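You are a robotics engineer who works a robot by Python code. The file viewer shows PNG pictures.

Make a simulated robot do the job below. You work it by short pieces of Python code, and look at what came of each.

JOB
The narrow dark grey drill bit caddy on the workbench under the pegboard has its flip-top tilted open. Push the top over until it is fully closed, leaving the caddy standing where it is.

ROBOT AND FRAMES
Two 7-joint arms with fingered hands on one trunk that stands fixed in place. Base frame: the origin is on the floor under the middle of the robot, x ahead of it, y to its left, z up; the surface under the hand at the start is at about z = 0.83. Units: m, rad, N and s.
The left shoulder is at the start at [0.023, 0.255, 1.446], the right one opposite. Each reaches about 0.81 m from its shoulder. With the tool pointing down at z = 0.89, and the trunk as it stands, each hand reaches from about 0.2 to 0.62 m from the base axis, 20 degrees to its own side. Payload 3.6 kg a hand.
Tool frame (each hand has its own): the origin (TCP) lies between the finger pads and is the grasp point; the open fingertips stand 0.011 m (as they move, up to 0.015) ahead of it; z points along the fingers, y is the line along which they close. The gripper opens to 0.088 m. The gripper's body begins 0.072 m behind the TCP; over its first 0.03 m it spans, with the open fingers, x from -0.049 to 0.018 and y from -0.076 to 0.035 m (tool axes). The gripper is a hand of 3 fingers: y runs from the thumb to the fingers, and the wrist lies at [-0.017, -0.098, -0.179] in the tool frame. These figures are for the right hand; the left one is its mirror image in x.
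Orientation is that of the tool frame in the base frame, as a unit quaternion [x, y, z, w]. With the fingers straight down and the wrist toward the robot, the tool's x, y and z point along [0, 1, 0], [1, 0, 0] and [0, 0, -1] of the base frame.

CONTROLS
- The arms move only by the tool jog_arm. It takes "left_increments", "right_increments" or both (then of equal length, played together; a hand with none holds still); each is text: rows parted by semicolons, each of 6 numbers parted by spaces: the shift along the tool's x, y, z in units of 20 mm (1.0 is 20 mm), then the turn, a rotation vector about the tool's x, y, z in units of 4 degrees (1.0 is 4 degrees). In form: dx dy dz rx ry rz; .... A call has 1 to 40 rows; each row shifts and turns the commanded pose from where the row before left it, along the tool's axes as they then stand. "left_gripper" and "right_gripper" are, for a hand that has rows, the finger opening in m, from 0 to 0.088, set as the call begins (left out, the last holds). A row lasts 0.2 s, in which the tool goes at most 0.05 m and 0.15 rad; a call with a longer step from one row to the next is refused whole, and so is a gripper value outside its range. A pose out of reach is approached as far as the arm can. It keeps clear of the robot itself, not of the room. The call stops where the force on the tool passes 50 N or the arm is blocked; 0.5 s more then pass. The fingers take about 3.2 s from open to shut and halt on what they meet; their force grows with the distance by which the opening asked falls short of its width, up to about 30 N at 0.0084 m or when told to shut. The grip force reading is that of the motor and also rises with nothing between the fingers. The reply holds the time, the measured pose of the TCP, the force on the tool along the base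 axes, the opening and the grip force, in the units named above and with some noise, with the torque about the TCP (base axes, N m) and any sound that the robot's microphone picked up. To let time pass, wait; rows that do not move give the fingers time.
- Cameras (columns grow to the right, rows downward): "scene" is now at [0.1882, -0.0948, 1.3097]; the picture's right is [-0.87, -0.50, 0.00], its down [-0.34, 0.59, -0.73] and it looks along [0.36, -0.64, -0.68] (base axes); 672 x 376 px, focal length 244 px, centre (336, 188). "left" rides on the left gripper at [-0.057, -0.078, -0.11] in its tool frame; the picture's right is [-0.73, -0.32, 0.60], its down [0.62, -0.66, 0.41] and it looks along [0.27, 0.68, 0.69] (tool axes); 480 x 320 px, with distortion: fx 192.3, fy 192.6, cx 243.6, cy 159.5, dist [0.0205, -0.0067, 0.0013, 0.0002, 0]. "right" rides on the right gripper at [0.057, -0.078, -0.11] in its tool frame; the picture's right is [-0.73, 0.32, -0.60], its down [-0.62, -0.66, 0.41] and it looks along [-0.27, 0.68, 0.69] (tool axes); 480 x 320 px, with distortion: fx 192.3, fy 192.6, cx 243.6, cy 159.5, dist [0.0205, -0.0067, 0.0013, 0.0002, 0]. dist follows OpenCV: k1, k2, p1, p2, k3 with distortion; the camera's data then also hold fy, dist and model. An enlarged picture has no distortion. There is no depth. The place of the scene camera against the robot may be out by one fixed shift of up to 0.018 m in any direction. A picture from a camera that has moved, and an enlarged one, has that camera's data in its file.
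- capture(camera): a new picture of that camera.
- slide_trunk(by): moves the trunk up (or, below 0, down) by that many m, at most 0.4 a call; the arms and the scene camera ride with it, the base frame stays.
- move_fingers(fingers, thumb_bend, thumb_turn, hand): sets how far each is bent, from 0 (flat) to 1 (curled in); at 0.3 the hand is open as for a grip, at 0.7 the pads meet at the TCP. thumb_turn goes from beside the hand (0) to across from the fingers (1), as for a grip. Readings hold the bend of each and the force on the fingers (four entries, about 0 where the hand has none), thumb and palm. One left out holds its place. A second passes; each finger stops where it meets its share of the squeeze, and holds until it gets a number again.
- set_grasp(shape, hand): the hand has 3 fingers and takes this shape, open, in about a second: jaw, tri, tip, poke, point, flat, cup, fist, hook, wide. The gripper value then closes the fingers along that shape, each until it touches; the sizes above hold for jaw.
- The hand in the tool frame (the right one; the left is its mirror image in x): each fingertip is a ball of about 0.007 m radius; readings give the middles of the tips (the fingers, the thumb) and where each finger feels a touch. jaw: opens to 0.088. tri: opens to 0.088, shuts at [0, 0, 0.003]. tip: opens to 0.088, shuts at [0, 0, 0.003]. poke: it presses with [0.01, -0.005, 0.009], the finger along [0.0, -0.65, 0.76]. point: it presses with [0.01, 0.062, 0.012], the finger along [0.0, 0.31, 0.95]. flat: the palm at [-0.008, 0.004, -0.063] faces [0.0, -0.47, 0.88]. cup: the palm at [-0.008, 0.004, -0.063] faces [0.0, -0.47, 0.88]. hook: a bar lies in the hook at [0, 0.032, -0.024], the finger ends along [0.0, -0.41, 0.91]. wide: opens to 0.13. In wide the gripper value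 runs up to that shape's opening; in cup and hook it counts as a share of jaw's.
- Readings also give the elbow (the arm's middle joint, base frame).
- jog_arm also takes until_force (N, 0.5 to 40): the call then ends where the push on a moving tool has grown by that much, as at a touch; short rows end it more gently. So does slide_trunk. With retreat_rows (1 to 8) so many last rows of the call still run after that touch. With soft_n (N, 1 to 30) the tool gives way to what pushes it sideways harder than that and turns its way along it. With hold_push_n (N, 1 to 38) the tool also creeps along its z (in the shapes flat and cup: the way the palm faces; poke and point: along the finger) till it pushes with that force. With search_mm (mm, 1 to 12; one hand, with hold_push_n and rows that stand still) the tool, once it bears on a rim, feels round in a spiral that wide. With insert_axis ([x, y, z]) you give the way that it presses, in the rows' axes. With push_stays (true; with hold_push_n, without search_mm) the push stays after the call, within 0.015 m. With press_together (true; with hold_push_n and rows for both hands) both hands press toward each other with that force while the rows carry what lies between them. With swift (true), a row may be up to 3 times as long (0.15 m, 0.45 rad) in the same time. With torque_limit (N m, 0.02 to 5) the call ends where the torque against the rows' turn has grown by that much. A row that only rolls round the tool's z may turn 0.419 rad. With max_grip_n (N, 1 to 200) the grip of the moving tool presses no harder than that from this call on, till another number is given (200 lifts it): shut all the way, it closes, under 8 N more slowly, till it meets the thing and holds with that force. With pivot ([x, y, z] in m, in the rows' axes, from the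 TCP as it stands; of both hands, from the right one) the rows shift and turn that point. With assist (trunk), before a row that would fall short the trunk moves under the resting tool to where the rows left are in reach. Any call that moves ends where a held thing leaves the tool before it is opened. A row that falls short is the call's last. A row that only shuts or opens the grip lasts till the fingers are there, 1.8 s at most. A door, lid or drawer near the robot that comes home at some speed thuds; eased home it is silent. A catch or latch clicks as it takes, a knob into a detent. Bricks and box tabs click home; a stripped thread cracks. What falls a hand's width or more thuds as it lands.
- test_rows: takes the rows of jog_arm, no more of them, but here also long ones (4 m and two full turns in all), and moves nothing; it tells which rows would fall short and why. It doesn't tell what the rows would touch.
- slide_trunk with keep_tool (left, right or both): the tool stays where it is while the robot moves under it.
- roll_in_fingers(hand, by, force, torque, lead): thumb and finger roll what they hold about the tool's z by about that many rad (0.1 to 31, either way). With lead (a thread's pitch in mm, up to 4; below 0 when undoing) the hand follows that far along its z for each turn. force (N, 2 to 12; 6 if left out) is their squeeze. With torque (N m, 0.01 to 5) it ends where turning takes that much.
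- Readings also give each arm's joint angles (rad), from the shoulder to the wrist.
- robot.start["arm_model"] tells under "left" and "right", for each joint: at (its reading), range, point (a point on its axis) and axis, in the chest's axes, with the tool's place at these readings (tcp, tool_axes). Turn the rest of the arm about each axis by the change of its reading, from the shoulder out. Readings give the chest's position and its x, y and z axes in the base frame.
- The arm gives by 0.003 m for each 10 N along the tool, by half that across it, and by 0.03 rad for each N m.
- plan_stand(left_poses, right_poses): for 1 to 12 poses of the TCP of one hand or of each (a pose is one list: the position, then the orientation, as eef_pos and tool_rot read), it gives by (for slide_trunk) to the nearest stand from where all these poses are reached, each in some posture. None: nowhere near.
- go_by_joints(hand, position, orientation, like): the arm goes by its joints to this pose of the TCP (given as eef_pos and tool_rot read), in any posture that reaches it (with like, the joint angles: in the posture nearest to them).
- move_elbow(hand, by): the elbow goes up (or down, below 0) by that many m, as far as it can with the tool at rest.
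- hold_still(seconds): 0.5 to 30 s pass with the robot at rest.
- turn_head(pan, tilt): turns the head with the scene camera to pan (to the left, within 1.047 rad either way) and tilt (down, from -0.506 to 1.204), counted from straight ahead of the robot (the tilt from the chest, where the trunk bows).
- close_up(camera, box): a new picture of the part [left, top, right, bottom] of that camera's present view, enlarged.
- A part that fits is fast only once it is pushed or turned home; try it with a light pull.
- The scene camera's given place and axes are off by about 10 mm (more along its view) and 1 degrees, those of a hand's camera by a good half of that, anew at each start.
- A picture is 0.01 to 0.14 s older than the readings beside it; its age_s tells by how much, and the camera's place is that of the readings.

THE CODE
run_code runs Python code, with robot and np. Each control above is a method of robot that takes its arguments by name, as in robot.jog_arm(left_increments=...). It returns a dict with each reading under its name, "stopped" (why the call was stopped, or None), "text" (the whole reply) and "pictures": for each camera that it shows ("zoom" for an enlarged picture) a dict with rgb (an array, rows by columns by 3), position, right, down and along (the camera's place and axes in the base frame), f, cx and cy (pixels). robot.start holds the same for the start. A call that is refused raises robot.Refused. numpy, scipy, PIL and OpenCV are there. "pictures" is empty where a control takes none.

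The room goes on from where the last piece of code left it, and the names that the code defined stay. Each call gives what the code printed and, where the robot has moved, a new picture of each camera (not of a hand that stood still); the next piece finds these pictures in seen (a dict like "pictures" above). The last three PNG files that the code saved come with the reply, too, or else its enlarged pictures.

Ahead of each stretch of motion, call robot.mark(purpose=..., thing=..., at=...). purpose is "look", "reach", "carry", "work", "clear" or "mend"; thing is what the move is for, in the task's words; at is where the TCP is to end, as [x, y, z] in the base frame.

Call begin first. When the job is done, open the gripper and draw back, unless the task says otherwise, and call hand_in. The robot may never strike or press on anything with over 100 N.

Request:
begin()

```text
The code runs in /workdir/runs/start0.
time: 0.0
left_eef_pos: [0.4774, -0.03, 1.195]
left_tool_rot: [0.706, 0.708, 0.001, -0.001]
left_contact_force: [0.1, 0.1, -0.9]
left_moment: [0.0, 0.0, 0.03]
left_opening: 0.0879
left_grip_force: 0.1
left_shape: jaw
left_bend: [0.3, 0.3, 0.97]
left_finger forces: [0.0, 0.0, 0.0, 0.0, 0.0, 0.1]
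left_fingertips: [[-0.0107, 0.0512, 0.0032], [0.0103, 0.0513, 0.0029], [-0.0005, -0.0517, 0.0011]]
left_joint angles: [1.166, 0.127, -1.326, 1.662, 0.529, -1.662, 1.342]
left_elbow: [0.3093, 0.2665, 1.327]
right_eef_pos: [0.2712, -0.3921, 1.1442]
right_tool_rot: [0.707, 0.707, 0.0, -0.001]
right_contact_force: [0.0, 0.3, 1.1]
right_moment: [0.0, 0.04, 0.04]
right_opening: 0.0875
right_grip_force: 0.0
right_shape: jaw
right_bend: [0.3, 0.3, 0.97]
right_finger forces: [0.0, 0.0, 0.0, 0.1, 0.0, 0.1]
right_fingertips: [[0.0098, 0.051, 0.0032], [-0.0104, 0.051, 0.0026], [-0.0006, -0.051, 0.001]]
right_joint angles: [-0.091, 1.981, -0.777, 2.503, 0.012, -0.634, 1.848]
right_elbow: [0.0542, -0.5489, 1.5509]
trunk travel left (down, up): [-0.587, 0.17]
chest position: [0.0054, -0.0019, 1.4447]
chest axes: [[1.0, 0.0, -0.0092], [0.0, 1.0, 0.0013], [0.0092, -0.0013, 1.0]]
head pan, tilt: [-1.051, 0.747]
at 0 s; pictures: scene, right, left
```

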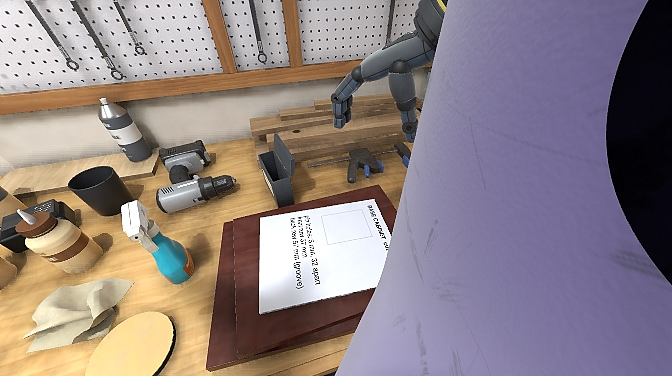

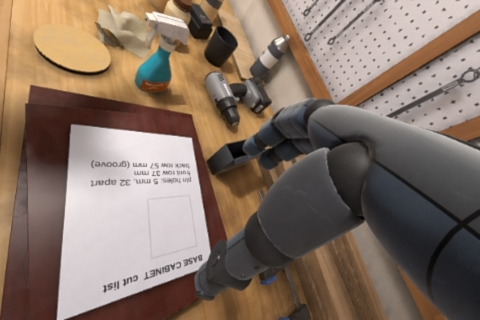

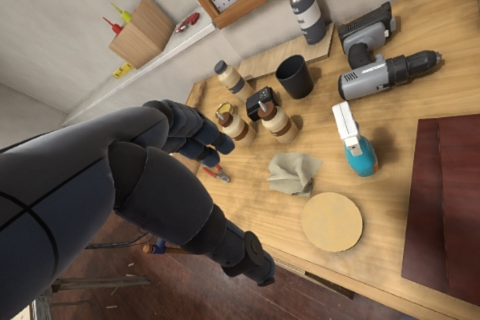

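```python
import json
s=robot.start
for k,v in s['pictures'].items():
    print(k,{a:(b if a!='rgb' else b.shape) for a,b in v.items()})
print(s['arm_model']['right'])
z1=robot.close_up(camera='scene',box=[230,120,330,220])
z2=robot.close_up(camera='right',box=[190,120,280,200])
for z in (z1,z2):
    print({k:{a:(b if a!='rgb' else b.shape) for a,b in v.items()} for k,v in z['pictures'].items()})
```

```text
scene {'position': array([ 0.1882, -0.0948,  1.3097]), 'right': array([-0.8674, -0.4976,  0.0011]), 'down': array([-0.3394,  0.59  , -0.7326]), 'along': array([ 0.3639, -0.6359, -0.6806]), 'f': 243.9, 'cx': 336.0, 'cy': 188.0, 'age_s': 0.025, 'rgb': (376, 672, 3)}
right {'position': array([ 0.1928, -0.3332,  1.2554]), 'right': array([ 0.3191, -0.7354,  0.5978]), 'down': array([-0.666 , -0.6227, -0.4107]), 'along': array([ 0.6742, -0.2671, -0.6885]), 'f': 192.3, 'cx': 243.6, 'cy': 159.5, 'fy': 192.6, 'dist': array([ 0.0205, -0.0067,  0.0013,  0.0002,  0.    ]), 'model': 'radial', 'age_s': 0.02, 'rgb': (320, 480, 3)}
left {'position': array([ 0.4004, -0.0877,  1.3057]), 'right': array([-0.3179, -0.7345, -0.5996]), 'down': array([-0.6665,  0.6229, -0.4097]), 'along': array([ 0.6743,  0.2695, -0.6875]), 'f': 192.3, 'cx': 243.6, 'cy': 159.5, 'fy': 192.6, 'dist': array([ 0.0205, -0.0067,  0.0013,  0.0002,  0.    ]), 'model': 'radial', 'age_s': 0.03, 'rgb': (320, 480, 3)}
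{'at': [-0.09006, 1.9806, -0.77597, 2.50245, 0.01222, -0.63373, 1.849], 'range': [[-1.15192, 2.96706], [-0.40143, 2.56563], [-2.56563, 2.56563], [0.03491, 2.51327], [-2.86234, 2.86234], [-2.00713, 2.00713], [-3.00197, 3.00197]], 'point': [[0.017, -0.1847, 0.0011], [0.017, -0.2527, 0.0011], [0.0203, -0.3385, 0.0384], [0.047, -0.5469, 0.1049], [0.0963, -0.517, 0.0273], [0.1673, -0.4056, -0.1173], [0.2008, -0.4056, -0.1609]], 'axis': [[0.0, -1.0, 0.0013], [-0.9961, 0.0001, 0.0879], [0.035, -0.9167, 0.3981], [0.7553, 0.2852, 0.5901], [0.3623, 0.5687, -0.7385], [0.7619, 0.2757, 0.5861], [0.6099, -0.0006, -0.7925]], 'slides': [False, False, False, False, False, False, False], 'tcp': [0.2669, -0.389, -0.2953], 'tool_axes': [[-0.0005, 1.0, -0.0012], [0.9999, 0.0005, 0.0102], [0.0102, -0.0012, -0.9999]]}
{'zoom': {'position': array([ 0.1882, -0.0948,  1.3097]), 'right': array([-0.8674, -0.4976,  0.0011]), 'down': array([-0.3394,  0.59  , -0.7326]), 'along': array([ 0.3639, -0.6359, -0.6806]), 'f': 917.2, 'cx': 546.6, 'cy': 255.7, 'age_s': 0.025, 'rgb': (376, 672, 3)}}
{'zoom': {'position': array([ 0.1928, -0.3332,  1.2554]), 'right': array([ 0.3191, -0.7354,  0.5978]), 'down': array([-0.666 , -0.6227, -0.4107]), 'along': array([ 0.6742, -0.2671, -0.6885]), 'f': 771.0, 'cx': 274.3, 'cy': 158.0, 'age_s': 0.02, 'rgb': (320, 480, 3)}}
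at 0 s; pictures: 002_zoom.png, 003_zoom.png
```

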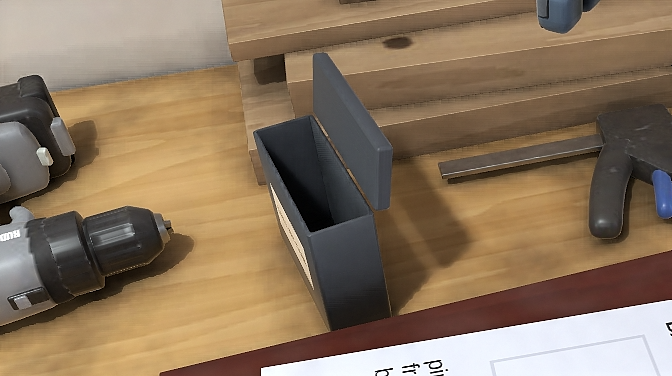

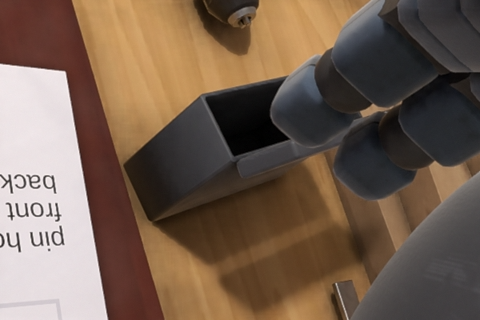

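```python
from PIL import Image, ImageDraw
za=robot.close_up(camera='scene',box=[245,130,305,212])['pictures']['zoom']
zb=robot.close_up(camera='right',box=[200,130,275,185])['pictures']['zoom']
def grid(z,name,sc=2,step=20):
    im=Image.fromarray(z['rgb']); im=im.resize((im.width*sc,im.height*sc),Image.BICUBIC)
    a=np.asarray(im).astype(float)/255
    im=Image.fromarray((255*a**0.7).astype('uint8'))
    d=ImageDraw.Draw(im)
    for x in range(0,im.width//sc,step):
        d.line([(x*sc,0),(x*sc,6)],fill=(255,0,0)); 
        if x%40==0:d.text((x*sc+2,6),str(x),fill=(255,0,0))
    for y in range(0,im.height//sc,step):
        d.line([(0,y*sc),(6,y*sc)],fill=(255,0,0)); d.text((8,y*sc-4),str(y),fill=(255,0,0))
    im.save(name)
grid(za,'a.png');grid(zb,'b.png')
for z in (za,zb): print({a:(b if a!='rgb' else b.shape) for a,b in z.items()})
```

```text
{'position': array([ 0.1882, -0.0948,  1.3097]), 'right': array([-0.8674, -0.4976,  0.0011]), 'down': array([-0.3394,  0.59  , -0.7326]), 'along': array([ 0.3639, -0.6359, -0.6806]), 'f': 1118.5, 'cx': 615.7, 'cy': 266.0, 'age_s': 0.025, 'rgb': (376, 672, 3)}
{'position': array([ 0.1928, -0.3332,  1.2554]), 'right': array([ 0.3191, -0.7354,  0.5978]), 'down': array([-0.666 , -0.6227, -0.4107]), 'along': array([ 0.6742, -0.2671, -0.6885]), 'f': 1121.3, 'cx': 275.3, 'cy': 171.7, 'age_s': 0.02, 'rgb': (320, 480, 3)}
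at 0 s; pictures: a.png, b.png
```

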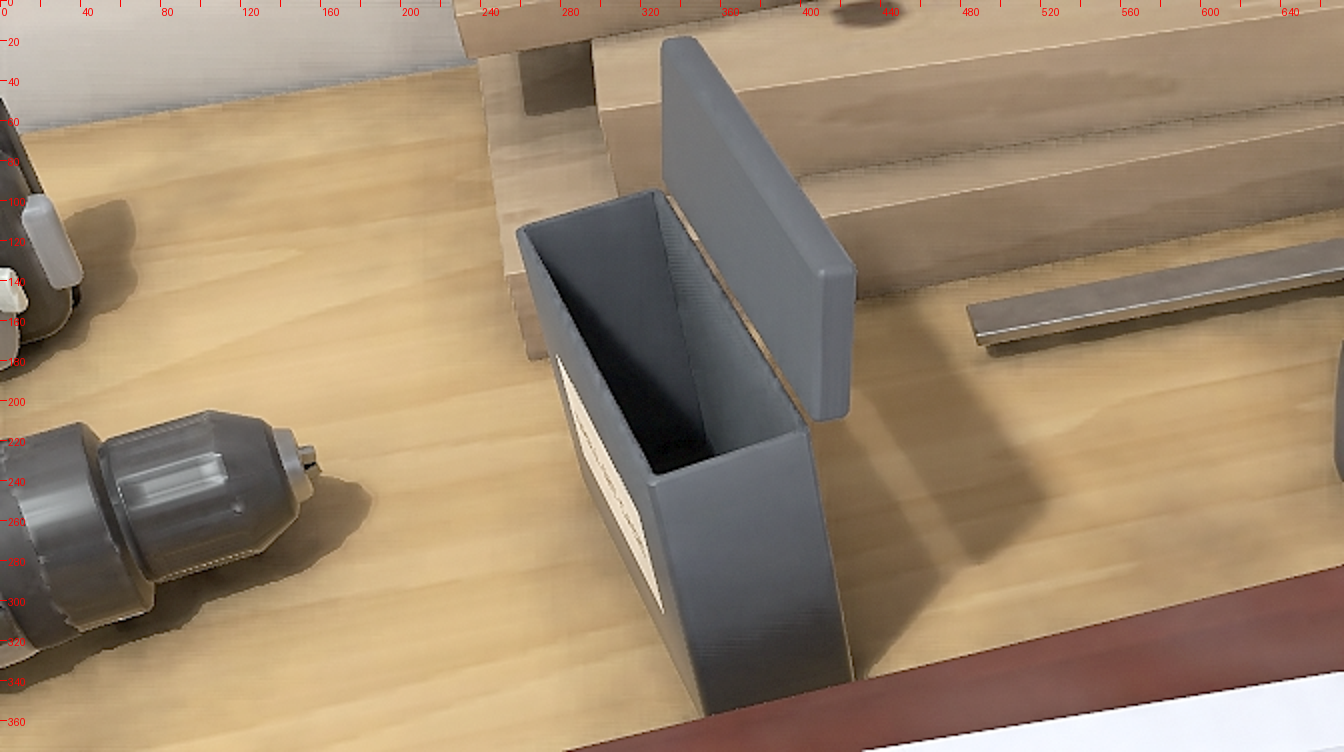

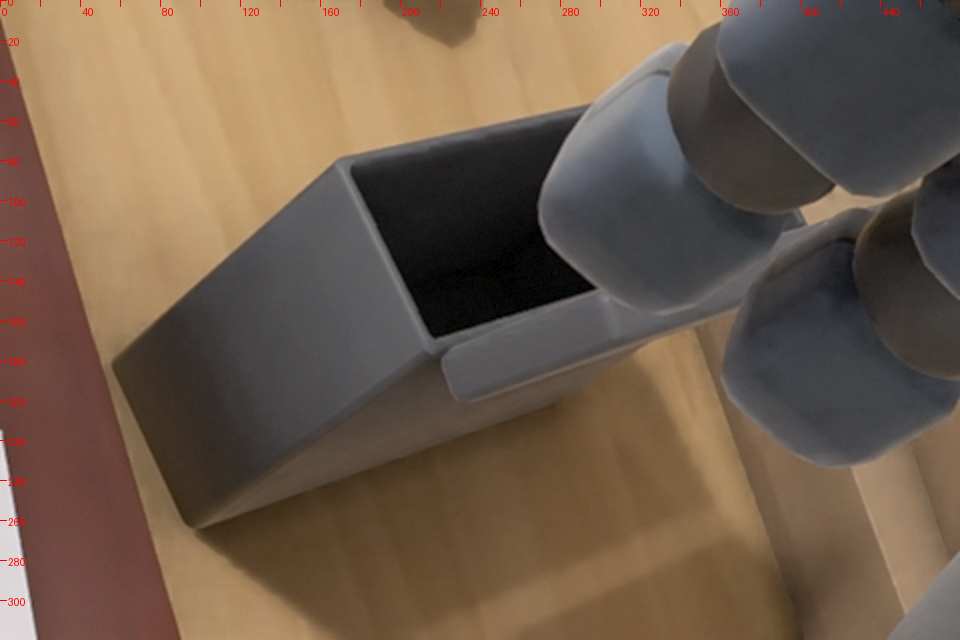

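```python
np.set_printoptions(precision=4,suppress=True)
def ray(z,u,v,sc=2):
    u=(u+.5)/sc-.5;v=(v+.5)/sc-.5
    d=z['along']+z['right']*(u-z['cx'])/z['f']+z['down']*(v-z['cy'])/z['f']
    return np.array(z['position']),d/np.linalg.norm(d)
def tri(*rs):
    A=np.zeros((3,3));b=np.zeros(3)
    for o,d in rs:
        M=np.eye(3)-np.outer(d,d);A+=M;b+=M@o
    p=np.linalg.solve(A,b)
    return p,[round(float(np.linalg.norm(np.cross(p-o,d))),4) for o,d in rs]
def onz(r,h):
    o,d=r;return o+d*(h-o[2])/d[2]
def proj(z,p,sc=2):
    q=np.array(p)-z['position'];w=q@z['along']
    return np.array([(z['cx']+z['f']*(q@z['right'])/w+.5)*sc-.5,(z['cy']+z['f']*(q@z['down'])/w+.5)*sc-.5])
for n,a,b in [('nf top',(652,482),(338,160)),('nb top',(808,428),(432,349)),('lid bi',(812,421),(440,352)),('lid bo',(850,415),(458,402)),('lid to',(856,265),(622,345))]:
    print(n,tri(ray(za,*a),ray(zb,*b)))
for h in (0.82,0.83,0.84):
    print(h,onz(ray(zb,112,365),h),onz(ray(zb,192,528),h))
for h in (0.92,0.93,0.94,0.95):
    print(h,[onz(ray(za,*a),h) for a in [(652,482),(808,428),(517,230),(660,188)]],[onz(ray(zb,*a),h) for a in [(338,160),(432,349)]])
```

```text
nf top (array([ 0.5417, -0.406 ,  0.9077]), [0.0055, 0.0055])
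nb top (array([ 0.5205, -0.4468,  0.9047]), [0.0066, 0.0066])
lid bi (array([ 0.5199, -0.4482,  0.9063]), [0.0066, 0.0066])
lid bo (array([ 0.5147, -0.4582,  0.9034]), [0.0067, 0.0067])
lid to (array([ 0.5153, -0.4691,  0.9481]), [0.0061, 0.0061])
0.82 [ 0.5185 -0.4026  0.82  ] [ 0.4954 -0.4399  0.82  ]
0.83 [ 0.511 -0.401  0.83 ] [ 0.4884 -0.4375  0.83  ]
0.84 [ 0.5035 -0.3994  0.84  ] [ 0.4815 -0.435   0.84  ]
0.92 [array([ 0.5381, -0.4   ,  0.92  ]), array([ 0.5161, -0.4378,  0.92  ]), array([ 0.6483, -0.4676,  0.92  ]), array([ 0.6258, -0.5061,  0.92  ])] [array([ 0.522 , -0.4021,  0.92  ]), array([ 0.4978, -0.4399,  0.92  ])]
0.93 [array([ 0.5291, -0.3921,  0.93  ]), array([ 0.5077, -0.429 ,  0.93  ]), array([ 0.6365, -0.458 ,  0.93  ]), array([ 0.6146, -0.4955,  0.93  ])] [array([ 0.5122, -0.4   ,  0.93  ]), array([ 0.4887, -0.4367,  0.93  ])]
0.94 [array([ 0.5201, -0.3843,  0.94  ]), array([ 0.4993, -0.4202,  0.94  ]), array([ 0.6247, -0.4485,  0.94  ]), array([ 0.6034, -0.485 ,  0.94  ])] [array([ 0.5024, -0.398 ,  0.94  ]), array([ 0.4796, -0.4336,  0.94  ])]
0.95 [array([ 0.5111, -0.3765,  0.95  ]), array([ 0.4909, -0.4114,  0.95  ]), array([ 0.6129, -0.4389,  0.95  ]), array([ 0.5921, -0.4744,  0.95  ])] [array([ 0.4926, -0.3959,  0.95  ]), array([ 0.4705, -0.4304,  0.95  ])]
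at 0 s; pictures: none, as the robot has not moved
```

```python
import cv2
P0=robot.start['pictures']
zs=robot.close_up(camera='scene',box=[60,130,420,376])['pictures']['zoom']
zr=robot.close_up(camera='right',box=[10,0,290,190])['pictures']['zoom']
zl=robot.close_up(camera='left',box=[240,10,480,310])['pictures']['zoom']
grid(zs,'a.png');grid(zr,'b.png');grid(zl,'c.png')
```

```text
at 0 s; pictures: a.png, b.png, c.png
```

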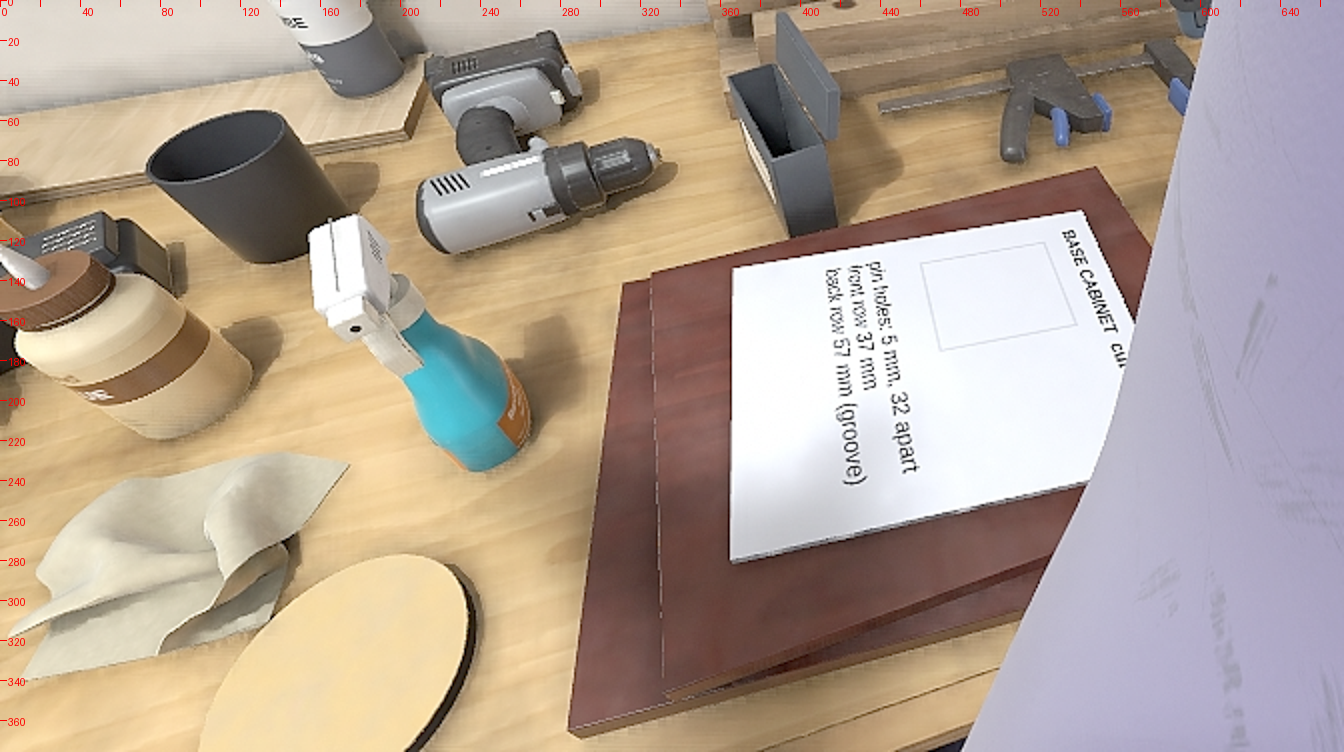

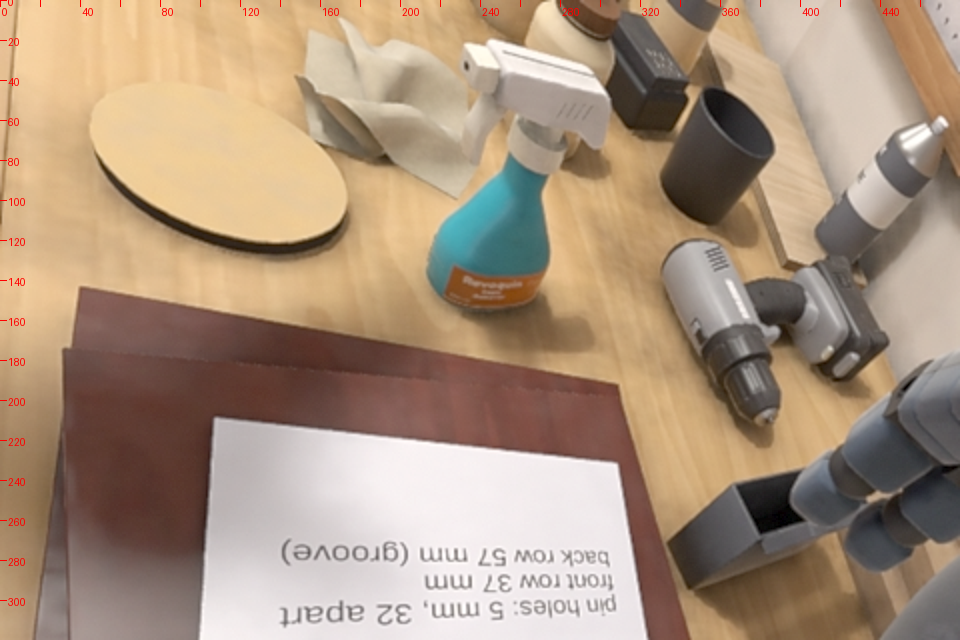

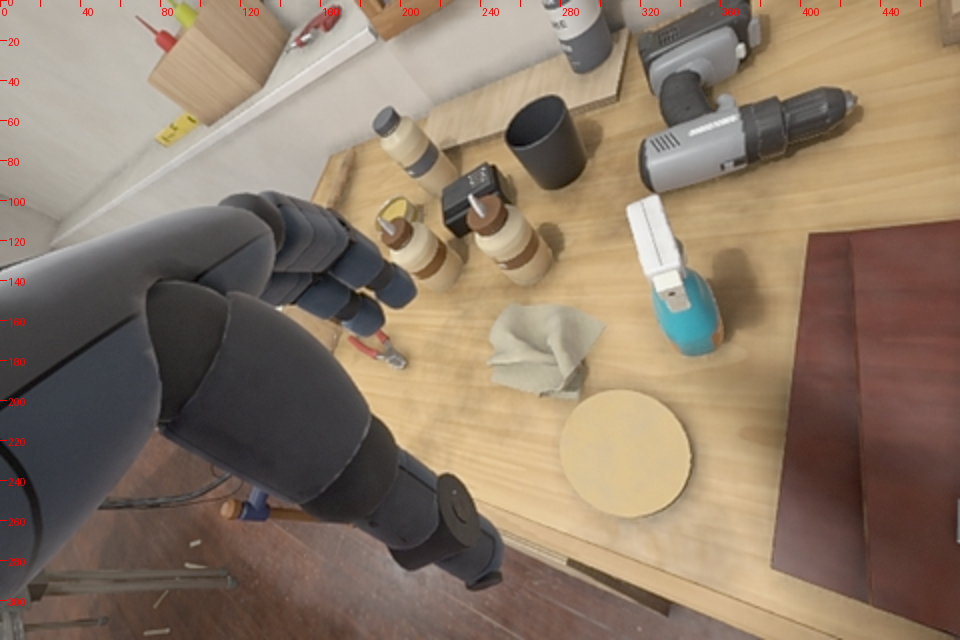

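```python
from scipy.optimize import least_squares
from scipy.spatial.transform import Rotation as R
obs={
'lb1':[('s',zs,568,729),('r',zr,80,287),('l',zl,772,567)],
'lb2':[('s',zs,622,283),('r',zr,618,384),('l',zl,808,234)],
'tb1':[('s',zs,664,692),('r',zr,63,348),('l',zl,870,603)],
'tb2':[('s',zs,651,273),('r',zr,619,394),('l',zl,851,236)],
'p1':[('s',zs,730,559),('r',zr,215,417)],
'p2':[('s',zs,733,268),('r',zr,618,463)],
'rag':[('s',zs,349,465),('r',zr,457,198),('l',zl,605,322)],
'drill':[('s',zs,659,155),('r',zr,768,420),('l',zl,856,100)],
'noz':[('s',zs,356,328),('r',zr,467,63),('l',zl,672,293)],
'plank':[('s',zs,405,130),('r',zr,786,259),('l',zl,616,96)],
}
def adj(z,c):
    r=R.from_rotvec(c[3:]);o=dict(z)
    o['position']=z['position']+c[:3]
    for k in('right','down','along'):o[k]=r.apply(z[k])
    return o
def model(m):
    x,y,z0,yaw,L,W,H,ang,T,gap=m
    u=np.array([np.cos(yaw),np.sin(yaw),0]);n=np.array([-np.sin(yaw),np.cos(yaw),0]);k=np.array([0,0,1.])
    o=np.array([x,y,z0]) # near back bottom
    a=np.cos(ang)*n+np.sin(ang)*k; b=-np.sin(ang)*n+np.cos(ang)*k
    h=o+H*k+gap*(k-n)
    return dict(nbb=o,nfb=o+W*n,nbt=o+H*k,nft=o+H*k+W*n,fbt=o+H*k+L*u,fft=o+H*k+W*n+L*u,fbb=o+L*u,ffb=o+L*u+W*n,
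      nli=h,nlo=h+T*b,nti=h+W*a,nto=h+W*a+T*b,fli=h+L*u,flo=h+L*u+T*b,fti=h+W*a+L*u,fto=h+W*a+T*b+L*u)
cobs=[('nft','s',za,650,484),('nbt','s',za,809,429),('fft','s',za,515,229),('fbt','s',za,660,187),('nli','s',za,812,423),('nlo','s',za,850,415),('nti','s',za,820,270),('nto','s',za,858,264),('fti','s',za,661,38),('fto','s',za,695,35),
('nft','r',zb,336,159),('nbt','r',zb,431,351),('nfb','r',zb,110,365),('nbb','r',zb,192,530),('nli','r',zb,438,353),('nlo','r',zb,458,404),('nto','r',zb,622,345)]
ci={'s':0,'r':1,'l':2}
names=list(obs)
x0=np.concatenate([np.zeros(18),[0.488,-0.437,0.83,-0.55,0.125,0.043,0.1,1.8,0.01,0.001]]+[tri(*[ray(z,u,v) for c,z,u,v in obs[k]])[0] for k in names])
def res(x):
    C=x[:18].reshape(3,6);M=model(x[18:28]);Q=x[28:].reshape(-1,3);r=[]
    r+=list(C[0]/np.array([.01]*3+[.012]*3))
    for i in(1,2):r+=list(C[i]/np.array([.004]*3+[.007]*3))
    for k,q in zip(names,Q):
        for c,z,u,v in obs[k]: r+=list((proj(adj(z,C[ci[c]]),q)-[u,v])/1.5)
    for k,c,z,u,v in cobs: r+=list((proj(adj(z,C[ci[c]]),M[k])-[u,v])/3)
    return np.array(r)
f=least_squares(res,x0,loss='soft_l1')
C=f.x[:18].reshape(3,6);m=f.x[18:28]
sd=np.sqrt(np.diag(np.linalg.inv(f.jac.T@f.jac)))
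print(f.cost,C,m,sd[18:28],np.degrees(m[[3,7]]),sep='\n')
print(dict(zip(names,f.x[28:].reshape(-1,3))));print(model(m));print(np.round(res(f.x),1))
```

```text
23.738512438478566
[[-0.0143 -0.003   0.0076  0.0154 -0.0162 -0.0156]
 [ 0.0087 -0.0012 -0.0027  0.0001 -0.0094  0.0001]
 [-0.0029  0.0018  0.0013  0.0039  0.0024 -0.0006]]
[ 0.5007 -0.4387  0.8299 -0.5739  0.1318  0.0458  0.0996  1.7507  0.01
  0.0019]
[0.0075 0.0072 0.0145 0.0081 0.0038 0.0015 0.0035 0.0135 0.0006 0.0006]
[-32.8801 100.3072]
{'lb1': array([ 0.4036, -0.0691,  0.8499]), 'lb2': array([ 0.6086, -0.292 ,  0.849 ]), 'tb1': array([ 0.3649, -0.1041,  0.867 ]), 'tb2': array([ 0.5762, -0.2999,  0.8717]), 'p1': array([ 0.3756, -0.1685,  0.8752]), 'p2': array([ 0.5212, -0.3333,  0.8736]), 'rag': array([ 0.6721, -0.0965,  0.8293]), 'drill': array([ 0.6836, -0.4113,  0.8657]), 'noz': array([ 0.5537, -0.1401,  1.0136]), 'plank': array([ 0.9627, -0.3285,  0.8465])}
{'nbb': array([ 0.5007, -0.4387,  0.8299]), 'nfb': array([ 0.5256, -0.4003,  0.8299]), 'nbt': array([ 0.5007, -0.4387,  0.9295]), 'nft': array([ 0.5256, -0.4003,  0.9295]), 'fbt': array([ 0.6114, -0.5103,  0.9295]), 'fft': array([ 0.6362, -0.4718,  0.9295]), 'fbb': array([ 0.6114, -0.5103,  0.8299]), 'ffb': array([ 0.6362, -0.4718,  0.8299]), 'nli': array([ 0.4997, -0.4403,  0.9314]), 'nlo': array([ 0.4944, -0.4485,  0.9296]), 'nti': array([ 0.4952, -0.4472,  0.9764]), 'nto': array([ 0.4899, -0.4554,  0.9746]), 'fli': array([ 0.6104, -0.5118,  0.9314]), 'flo': array([ 0.605 , -0.5201,  0.9296]), 'fti': array([ 0.6059, -0.5187,  0.9764]), 'fto': array([ 0.6006, -0.527 ,  0.9746])}
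[-1.4 -0.3  0.8  1.3 -1.3 -1.3  2.2 -0.3 -0.7  0.  -1.3  0.  -0.7  0.4
  0.3  0.6  0.3 -0.1  0.7 -0.2 -0.3 -0.2 -0.6 -0.4  0.7  0.3  0.  -0.4
 -0.2 -0.3 -0.2  0.3  0.6 -0.1  0.2  0.8 -0.3  0.2 -0.9  0.3  0.1 -2.3
  0.   0.   0.  -0.   0.1  0.1  0.1 -0.1 -0.3 -0.4 -0.   0.3 -0.   0.9
  0.2 -1.4 -0.1  0.1 -0.1  0.8 -0.5 -0.4 -0.3  0.5  0.3  0.1 -0.2  0.5
  0.2 -0.   0.3 -0.3 -1.7 -0.   0.5 -0.5 -0.9 -0.4 -0.  -0.9  1.3 -1.
  0.4 -0.5  0.1  1.7 -0.3  1.8  0.3  0.9  0.   0.8 -0.2 -1.5  0.9  0.4
 -0.5 -3.1 -0.3  0.1  1.8  1.2  0.6 -0.2 -1.5  0.3]
at 0 s; pictures: none, as the robot has not moved
```

```python
K=np.array([0,0,1.])
def frame(m):
    yaw=m[3];u=np.array([np.cos(yaw),np.sin(yaw),0]);n=np.array([-np.sin(yaw),np.cos(yaw),0])
    M=model(m);return u,n,(M['nli']+M['fli'])/2
U,N,Hc=frame(m)
def rows(p0,R0,poses):
    out=[]
    for p,Rr in poses:
        d=R0.inv().apply(p-p0)/0.02; w=np.degrees((R0.inv()*Rr).as_rotvec())/4
        out.append(' '.join('%.4f'%v for v in np.r_[d,w]));p0,R0=p,Rr
    return '; '.join(out)
def line(p0,R0,p1,R1,n):
    w=(R0.inv()*R1).as_rotvec();o=[]
    for i in range(1,n+1):
        t=i/n;s=t*t*(3-2*t);o.append((p0+(p1-p0)*s,R0*R.from_rotvec(w*s)))
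    return o
def pose(r):return np.array(r['right_eef_pos']),R.from_quat(r['right_tool_rot'])
p0,R0=pose(robot.start)
Rdown=R.from_matrix(np.array([[0,1,0],[1,0,0],[0,0,-1.]]).T)
Rw=R.from_euler('z',-14,degrees=True)*R.from_euler('y',6,degrees=True)*Rdown
tipT=np.array([0.01,0.060,0.005])
print('finger dir',Rw.apply([0,.31,.95]))
pre=Hc-0.048*N+0.072*K-0.01*U
way=[pre,Hc-0.03*N+0.036*K,Hc+0.01*N+0.04*K,Hc+0.032*N+0.015*K]
ps=line(p0,R0,pre-Rw.apply(tipT),Rw,12)+[(w-Rw.apply(tipT),Rw) for w in way[1:]]
print(Hc,way)
print(robot.test_rows(right_increments=rows(p0,R0,ps))['text'])
```

```text
finger dir [ 0.2028 -0.0506 -0.9772]
[ 0.555  -0.4761  0.9314] [array([ 0.5206, -0.511 ,  1.0034]), array([ 0.5387, -0.5013,  0.9674]), array([ 0.5605, -0.4677,  0.9714]), array([ 0.5724, -0.4492,  0.9464])]
every row is in reach
right fingertips at the last pose, as now bent (base frame): [[0.564, -0.446, 0.952], [0.559, -0.466, 0.952], [0.463, -0.431, 0.965]]
at 0 s; pictures: scene
```

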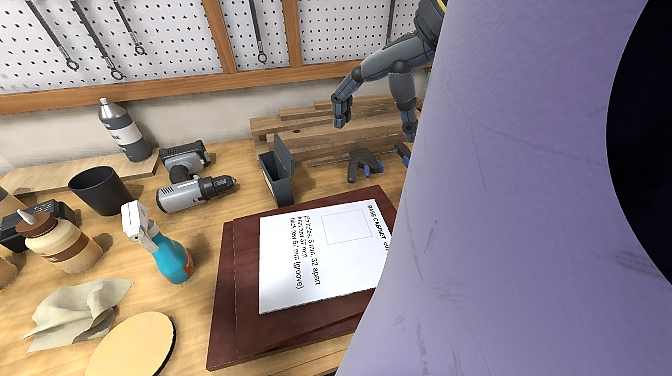

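```python
tgt=pre-Rw.apply(tipT)
robot.mark(purpose='reach',thing='flip-top of the drill bit caddy',at=tgt.tolist())
r=robot.set_grasp(shape='point',hand='right')
print(r['right_fingertips'])
p0,R0=pose(r)
r=robot.jog_arm(right_increments=rows(p0,R0,line(p0,R0,tgt,Rw,12)))
print(r['text'])
```

```text
[[0.0098, 0.0174, 0.0088], [-0.011, 0.0188, 0.0076], [0.0195, 0.0248, -0.0206]]
time: 5.6
left_eef_pos: [0.4747, -0.0307, 1.1946]
left_tool_rot: [0.707, 0.707, 0.001, -0.001]
left_contact_force: [0.5, -0.2, 0.2]
left_moment: [-0.01, -0.03, 0.02]
left_opening: 0.0879
left_grip_force: 0.0
left_shape: jaw
left_bend: [0.3, 0.3, 0.97]
left_finger forces: [0.0, 0.0, 0.0, 0.0, 0.0, 0.0]
left_fingertips: [[-0.0107, 0.0512, 0.0032], [0.0103, 0.0513, 0.0029], [-0.0005, -0.0517, 0.0011]]
left_joint angles: [1.168, 0.126, -1.325, 1.662, 0.529, -1.665, 1.342]
left_elbow: [0.3152, 0.2648, 1.3263]
right_eef_pos: [0.461, -0.5044, 1.0171]
right_tool_rot: [0.787, 0.615, -0.03, -0.043]
right_contact_force: [0.0, 0.5, 0.4]
right_moment: [-0.02, -0.01, 0.0]
right_opening: 0.0825
right_grip_force: 0.1
right_shape: point
right_bend: [0.68, 0.98, 0.6]
right_finger forces: [0.0, 0.0, 0.0, 0.0, 0.0, 0.0]
right_fingertips: [[0.0098, 0.0077, 0.0053], [-0.0101, 0.0082, 0.0045], [0.021, 0.0179, -0.0212]]
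right_joint angles: [0.297, 1.009, -0.494, 1.421, 0.806, -0.862, 0.485]
right_elbow: [0.0984, -0.5134, 1.2807]
right joints allow a turn about the tool's z of: [2.094, -1.222]
trunk travel left (down, up): [-0.587, 0.17]
chest position: [0.0061, -0.0016, 1.4448]
chest axes: [[1.0, 0.0, -0.0096], [0.0, 1.0, 0.0014], [0.0096, -0.0014, 1.0]]
head pan, tilt: [-1.051, 0.747]
at 6 s; pictures: scene, right
```

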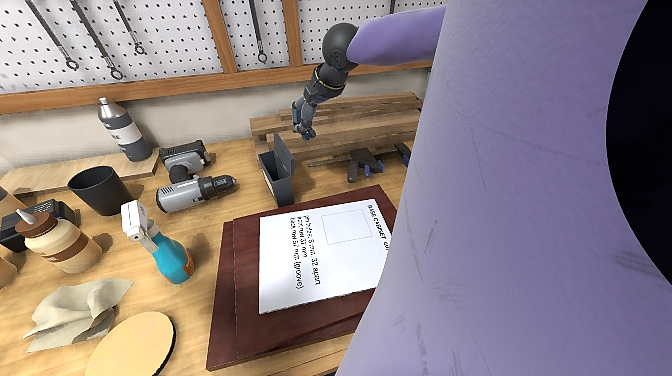

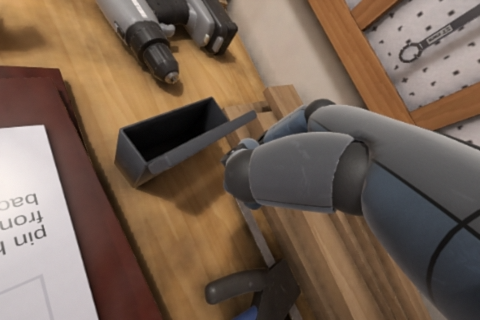

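```python
r1=r
zc=robot.close_up(camera='scene',box=[240,85,340,210])['pictures']['zoom']
rr=robot.close_up(camera='right',box=[100,80,280,200]);zd=rr['pictures']['zoom']
print(rr['text'])
grid(zc,'a.png');grid(zd,'b.png')
print(zc['position'],zc['along'])
M=model(m)
for k,v in M.items(): print(k,proj(adj(zd,C[1]),v),proj(adj(zc,C[0]),v))
p0,R0=pose(r)
for t in r['right_fingertips']:
    q=p0+R0.apply(t);print(q,proj(adj(zc,C[0]),q),proj(zc,q),proj(zd,q))
```

```text
2.68 times; it has an f, cx and cy of its own
[ 0.1887 -0.0949  1.3089] [ 0.3636 -0.6359 -0.6808]
nbb [195.0312 572.1281] [705.7435 716.8092]
nfb [ 88.9499 431.1851] [609.2219 753.7393]
nbt [270.9869 446.2999] [673.0766 550.082 ]
nft [125.2331 249.853 ] [564.4316 586.9835]
fbt [704.1075 218.7553] [574.2323 390.3001]
fft [606.9402  80.8761] [477.221  418.8584]
fbb [556.4263 361.4823] [612.1423 552.5622]
ffb [478.6125 253.44  ] [524.8813 581.8251]
nli [278.9529 451.0392] [676.7526 545.0775]
nlo [307.7175 495.474 ] [699.8725 540.7728]
nti [369.2876 398.9489] [679.5413 449.7975]
nto [402.8653 452.9716] [703.7714 446.0232]
fli [711.6427 220.9827] [577.3525 385.7658]
flo [728.8293 253.3661] [598.2462 383.0305]
fti [828.3789 156.2673] [575.5131 296.0748]
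fto [846.9867 193.4224] [597.3096 293.8303]
[ 0.4703 -0.4966  1.0111] [794.9956 327.3698] [832.0824 320.4795] [722.0635 553.8034]
[ 0.466  -0.516   1.0117] [830.9984 304.9405] [868.5781 298.9623] [824.0803 627.025 ]
[ 0.4855 -0.489   1.0364] [743.8396 268.8417] [782.8252 259.4339] [799.9604 381.5304]
at 6 s; pictures: a.png, b.png
```

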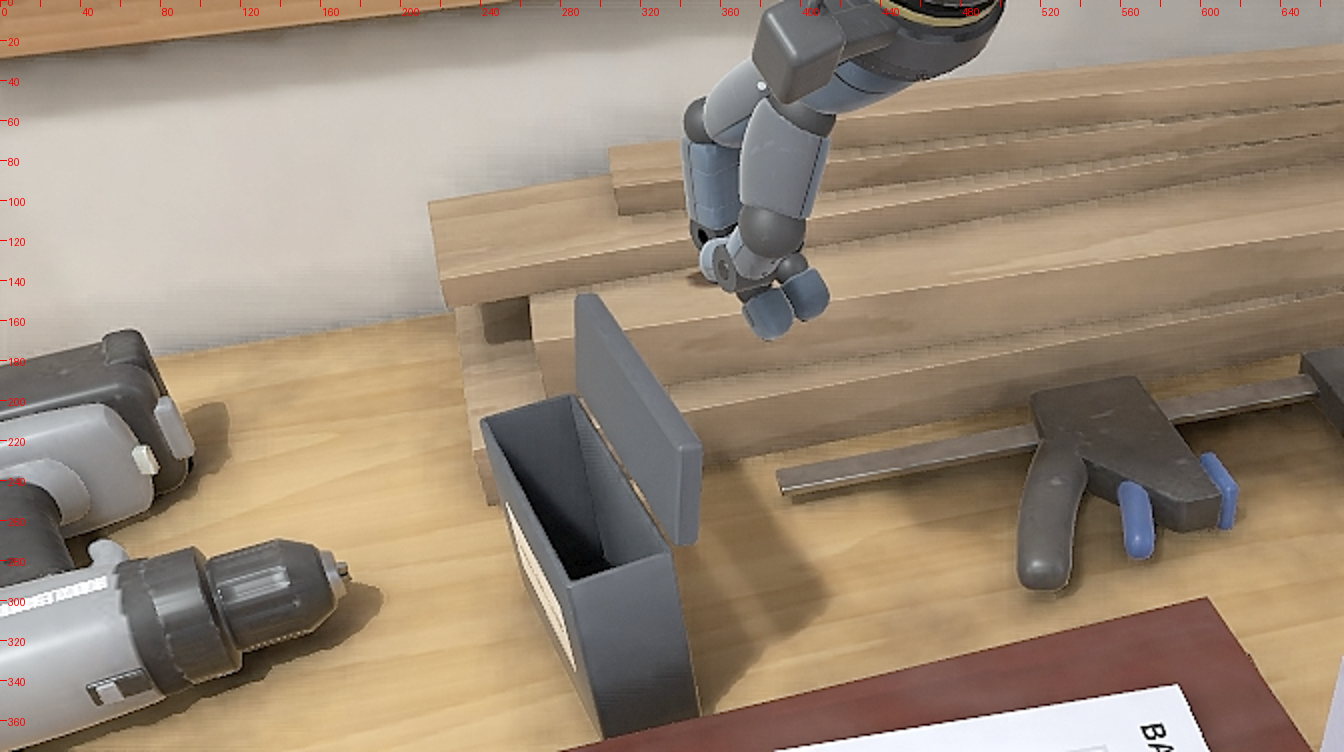

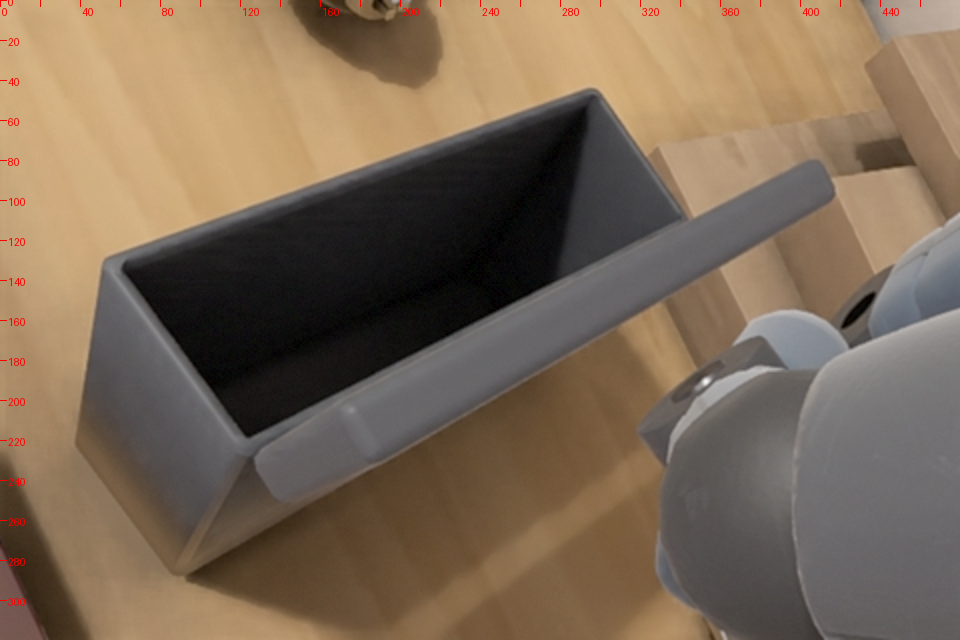

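```python
c=robot.capture(camera='right');print(c['text'])
ze=robot.close_up(camera='right',box=[0,30,240,190])['pictures']['zoom']
zf=robot.close_up(camera='scene',box=[270,90,330,152])['pictures']['zoom']
grid(ze,'a.png');grid(zf,'b.png')
s0=P0['scene'];im=Image.fromarray(s0['rgb'][60:160,310:440]).resize((1040,800),Image.BICUBIC);im.save('c.png')
pp,RR=pose(robot.start)
for t in robot.start['right_fingertips']:
    q=pp+RR.apply(t);print(q,(proj(adj(s0,C[0]),q,1)+.5-[310,60])*8)
```

```text
taken
[ 0.3222 -0.3823  1.1409] [275.4202 525.9453]
[ 0.3222 -0.4025  1.1415] [325.2224 475.465 ]
[ 0.2202 -0.3927  1.1433] [852.574  623.7905]
at 6 s; pictures: a.png, b.png, c.png
```

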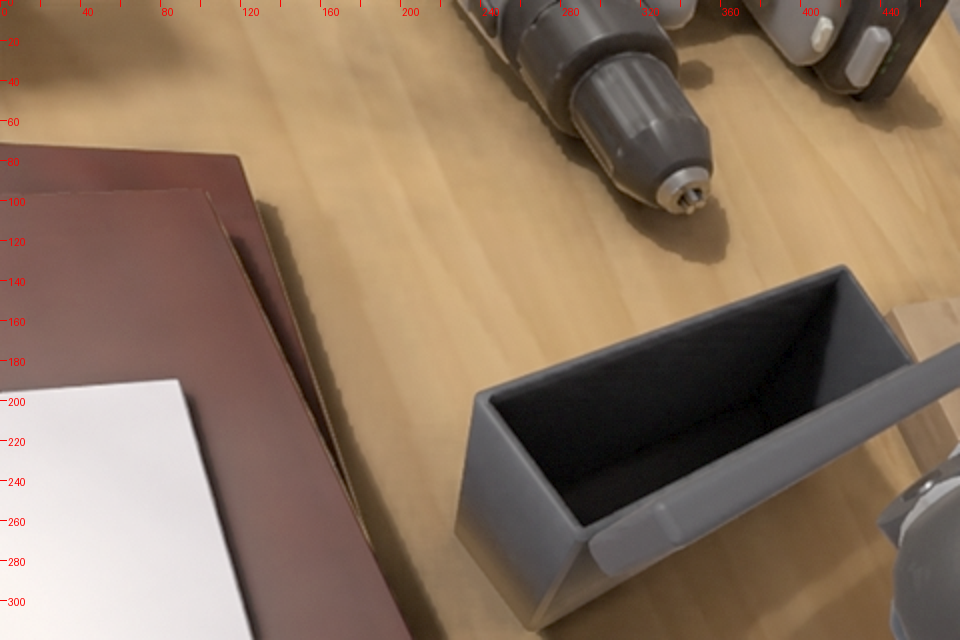

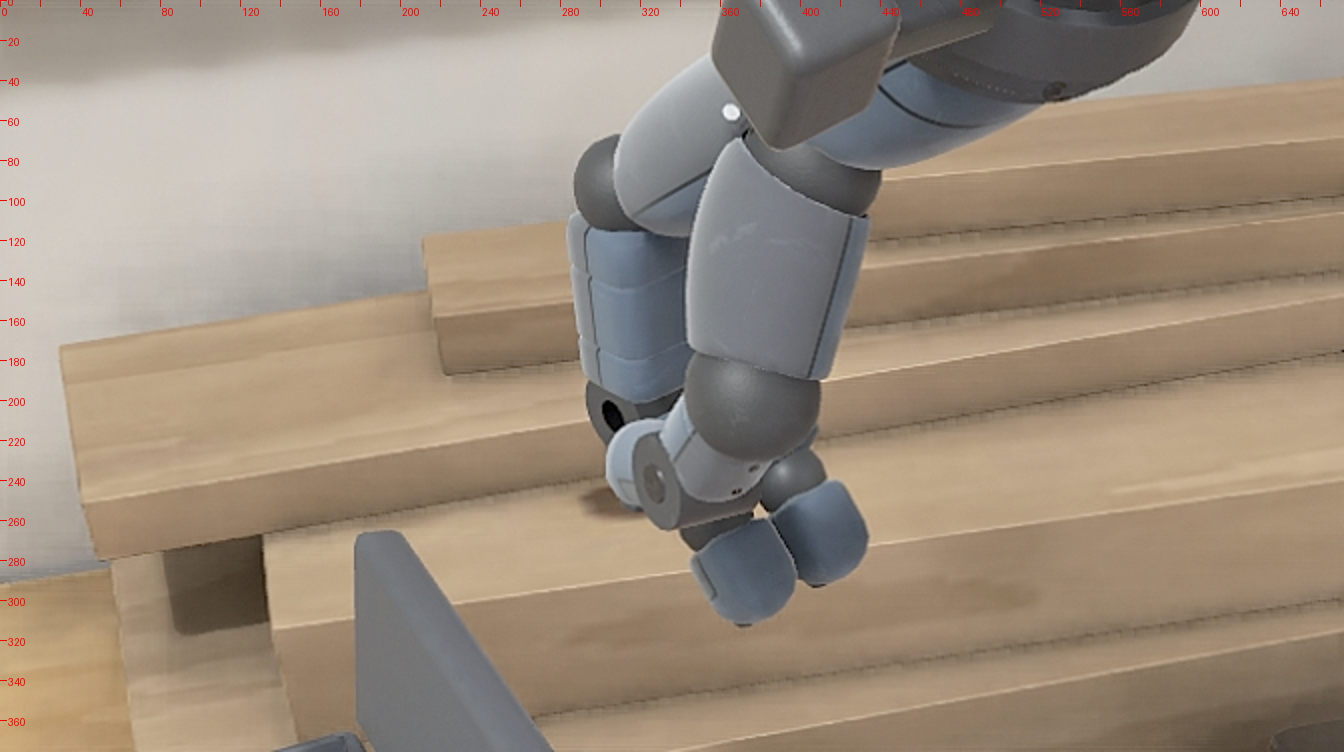

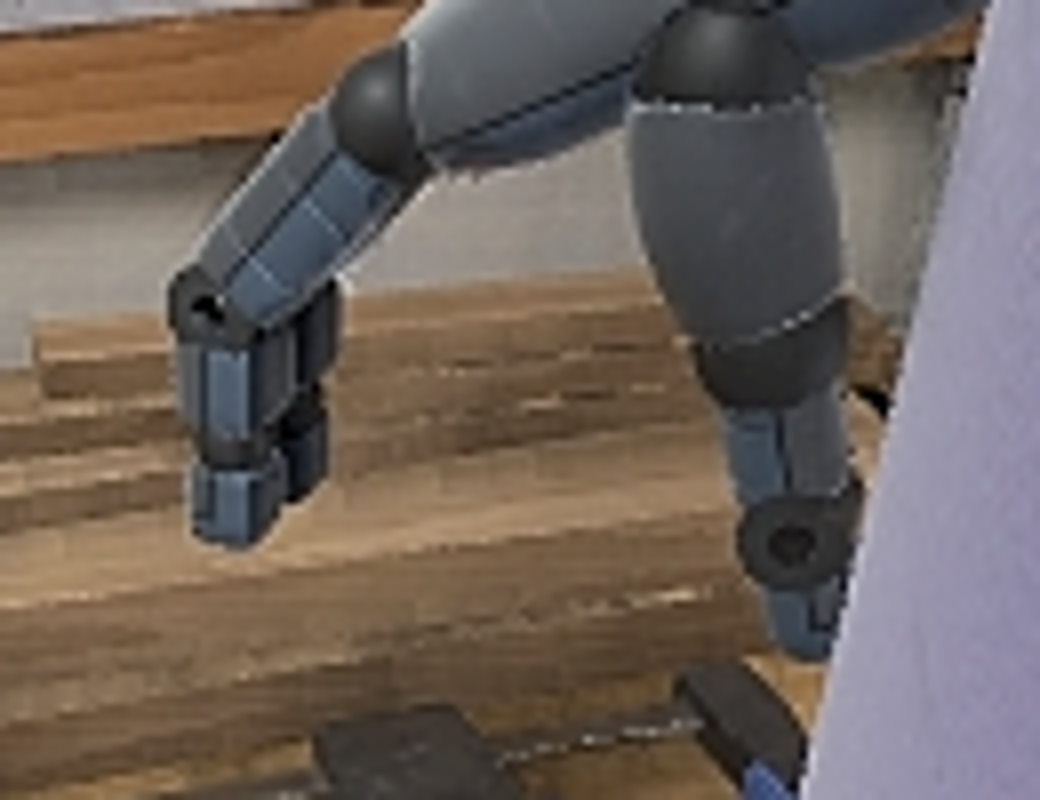

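```python
def adj(z,c):
    B=np.array([z['right'],z['down'],z['along']]).T
    r=R.from_rotvec(B@c[3:]);o=dict(z)
    o['position']=z['position']+B@c[:3]
    for k in('right','down','along'):o[k]=r.apply(z[k])
    return o
obs['lb2']+=[('r',ze,239,156)];obs['tb2']+=[('r',ze,205,190)];obs['p2']+=[('r',ze,178,380)];obs['drill']+=[('r',ze,690,200)]
obs['tb2']=[o for o in obs['tb2'] if o[1] is not zr]
cobs+=[('nft','r',zd,104,260),('nbt','r',zd,247,455),('nfb','r',zd,74,442),('nbb','r',zd,179,579),('fft','r',zd,596,85),('nli','r',zd,252,460),('nlo','r',zd,282,507),('nti','r',zd,345,402),('nto','r',zd,378,462),('fti','r',zd,816,156),('fto','r',zd,838,195)]
known=[]
for t,(u,v) in zip(robot.start['right_fingertips'],[(237,515),(287,470),(803,625)]):
    known.append((pp+RR.apply(t),s0,(u/8+310)*2-.5,(v/8+60)*2-.5,2))
p1,R1=pose(r1)
for t,(u,v) in zip(r1['right_fingertips'],[(750,585),(824,548),(638,465)]):
    known.append((p1+R1.apply(t),zf,u,v,8))
def res(x):
    C=x[:18].reshape(3,6);M=model(x[18:28]);Q=x[28:].reshape(-1,3);r=[]
    r+=list(C[0]/np.array([.01]*3+[.012]*3))
    for i in(1,2):r+=list(C[i]/np.array([.004]*3+[.007]*3))
    for k,q in zip(names,Q):
        for c,z,u,v in obs[k]: r+=list((proj(adj(z,C[ci[c]]),q)-[u,v])/2)
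    for k,c,z,u,v in cobs: r+=list((proj(adj(z,C[ci[c]]),M[k])-[u,v])/3)
    for q,z,u,v,s in known: r+=list((proj(adj(z,C[0]),q)-[u,v])/s)
    return np.array(r)
f=least_squares(res,x0,loss='soft_l1')
C=f.x[:18].reshape(3,6);m=f.x[18:28]
sd=np.sqrt(np.diag(np.linalg.inv(f.jac.T@f.jac)))
print(f.cost,C,m,sd[18:28],np.degrees(m[[3,7]]),sep='\n')
print(model(m));print(np.round(res(f.x),1))
U,N,Hc=frame(m);print(U,N,Hc)
```

```text
32.519718338489405
[[ 0.0189 -0.0029 -0.0102 -0.0107  0.0035  0.0278]
 [ 0.0009  0.0013  0.0041  0.0042  0.0006  0.0077]
 [ 0.0023  0.0052 -0.0064 -0.0052  0.0053  0.009 ]]
[ 0.4879 -0.4371  0.8336 -0.5777  0.1293  0.0447  0.099   1.742   0.01
  0.0019]
[0.0015 0.0019 0.0025 0.005  0.001  0.0005 0.0013 0.0102 0.0004 0.0005]
[-33.1003  99.8092]
{'nbb': array([ 0.4879, -0.4371,  0.8336]), 'nfb': array([ 0.5123, -0.3997,  0.8336]), 'nbt': array([ 0.4879, -0.4371,  0.9326]), 'nft': array([ 0.5123, -0.3997,  0.9326]), 'fbt': array([ 0.5962, -0.5077,  0.9326]), 'fft': array([ 0.6206, -0.4703,  0.9326]), 'fbb': array([ 0.5962, -0.5077,  0.8336]), 'ffb': array([ 0.6206, -0.4703,  0.8336]), 'nli': array([ 0.4868, -0.4387,  0.9345]), 'nlo': array([ 0.4814, -0.447 ,  0.9328]), 'nti': array([ 0.4827, -0.4451,  0.9786]), 'nto': array([ 0.4773, -0.4534,  0.9769]), 'fli': array([ 0.5951, -0.5093,  0.9345]), 'flo': array([ 0.5897, -0.5176,  0.9328]), 'fti': array([ 0.591 , -0.5157,  0.9786]), 'fto': array([ 0.5856, -0.524 ,  0.9769])}
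[ 1.9 -0.3 -1.  -0.9  0.3  2.3  0.2  0.3  1.   0.6  0.1  1.1  0.6  1.3
 -1.6 -0.7  0.8  1.3  0.4 -0.2 -0.2 -0.1 -0.4 -0.1  0.5  0.5 -0.   0.1
  0.1 -0.   0.1 -0.3 -0.3  0.1  0.5  0.   0.1  0.7  0.2  0.3 -0.4 -2.1
 -0.1  0.1 -0.1 -0.1 -0.1  0.1  0.6  0.  -0.2  0.3  0.  -0.3 -0.4 -0.4
 -0.   0.4  0.1  0.7 -0.1 -0.9  0.3  0.7 -0.1  0.7 -0.1 -0.1 -0.6 -0.2
 -0.3  0.4  0.5 -0.1 -0.4  0.4  0.1  0.1  0.5 -0.4 -0.9 -0.2  0.5 -0.4
 -0.5 -0.7 -0.1 -1.1  1.4 -1.1  0.7 -0.7 -0.2  2.5 -0.3  2.4 -0.   1.4
 -0.1  1.1 -0.4 -1.1  0.5  0.1 -0.4 -2.  -0.4  0.5  1.5  1.   0.6 -0.1
 -2.6 -0.2 -0.8 -1.   0.7 -0.1 -0.1 -0.8  0.3  0.5  0.1 -0.7  1.7 -0.
  1.9 -0.3 -1.3  1.7 -0.4  0.4  0.3  0.5 -0.4  0.3 -0.4  0.7 -0.3 -0.
  0.2 -0.8  0.2  0.3  0.1 -0.7  1.2  0.6]
[ 0.8377 -0.5461  0.    ] [0.5461 0.8377 0.    ] [ 0.541  -0.474   0.9345]
at 6 s; pictures: none, as the robot has not moved
```

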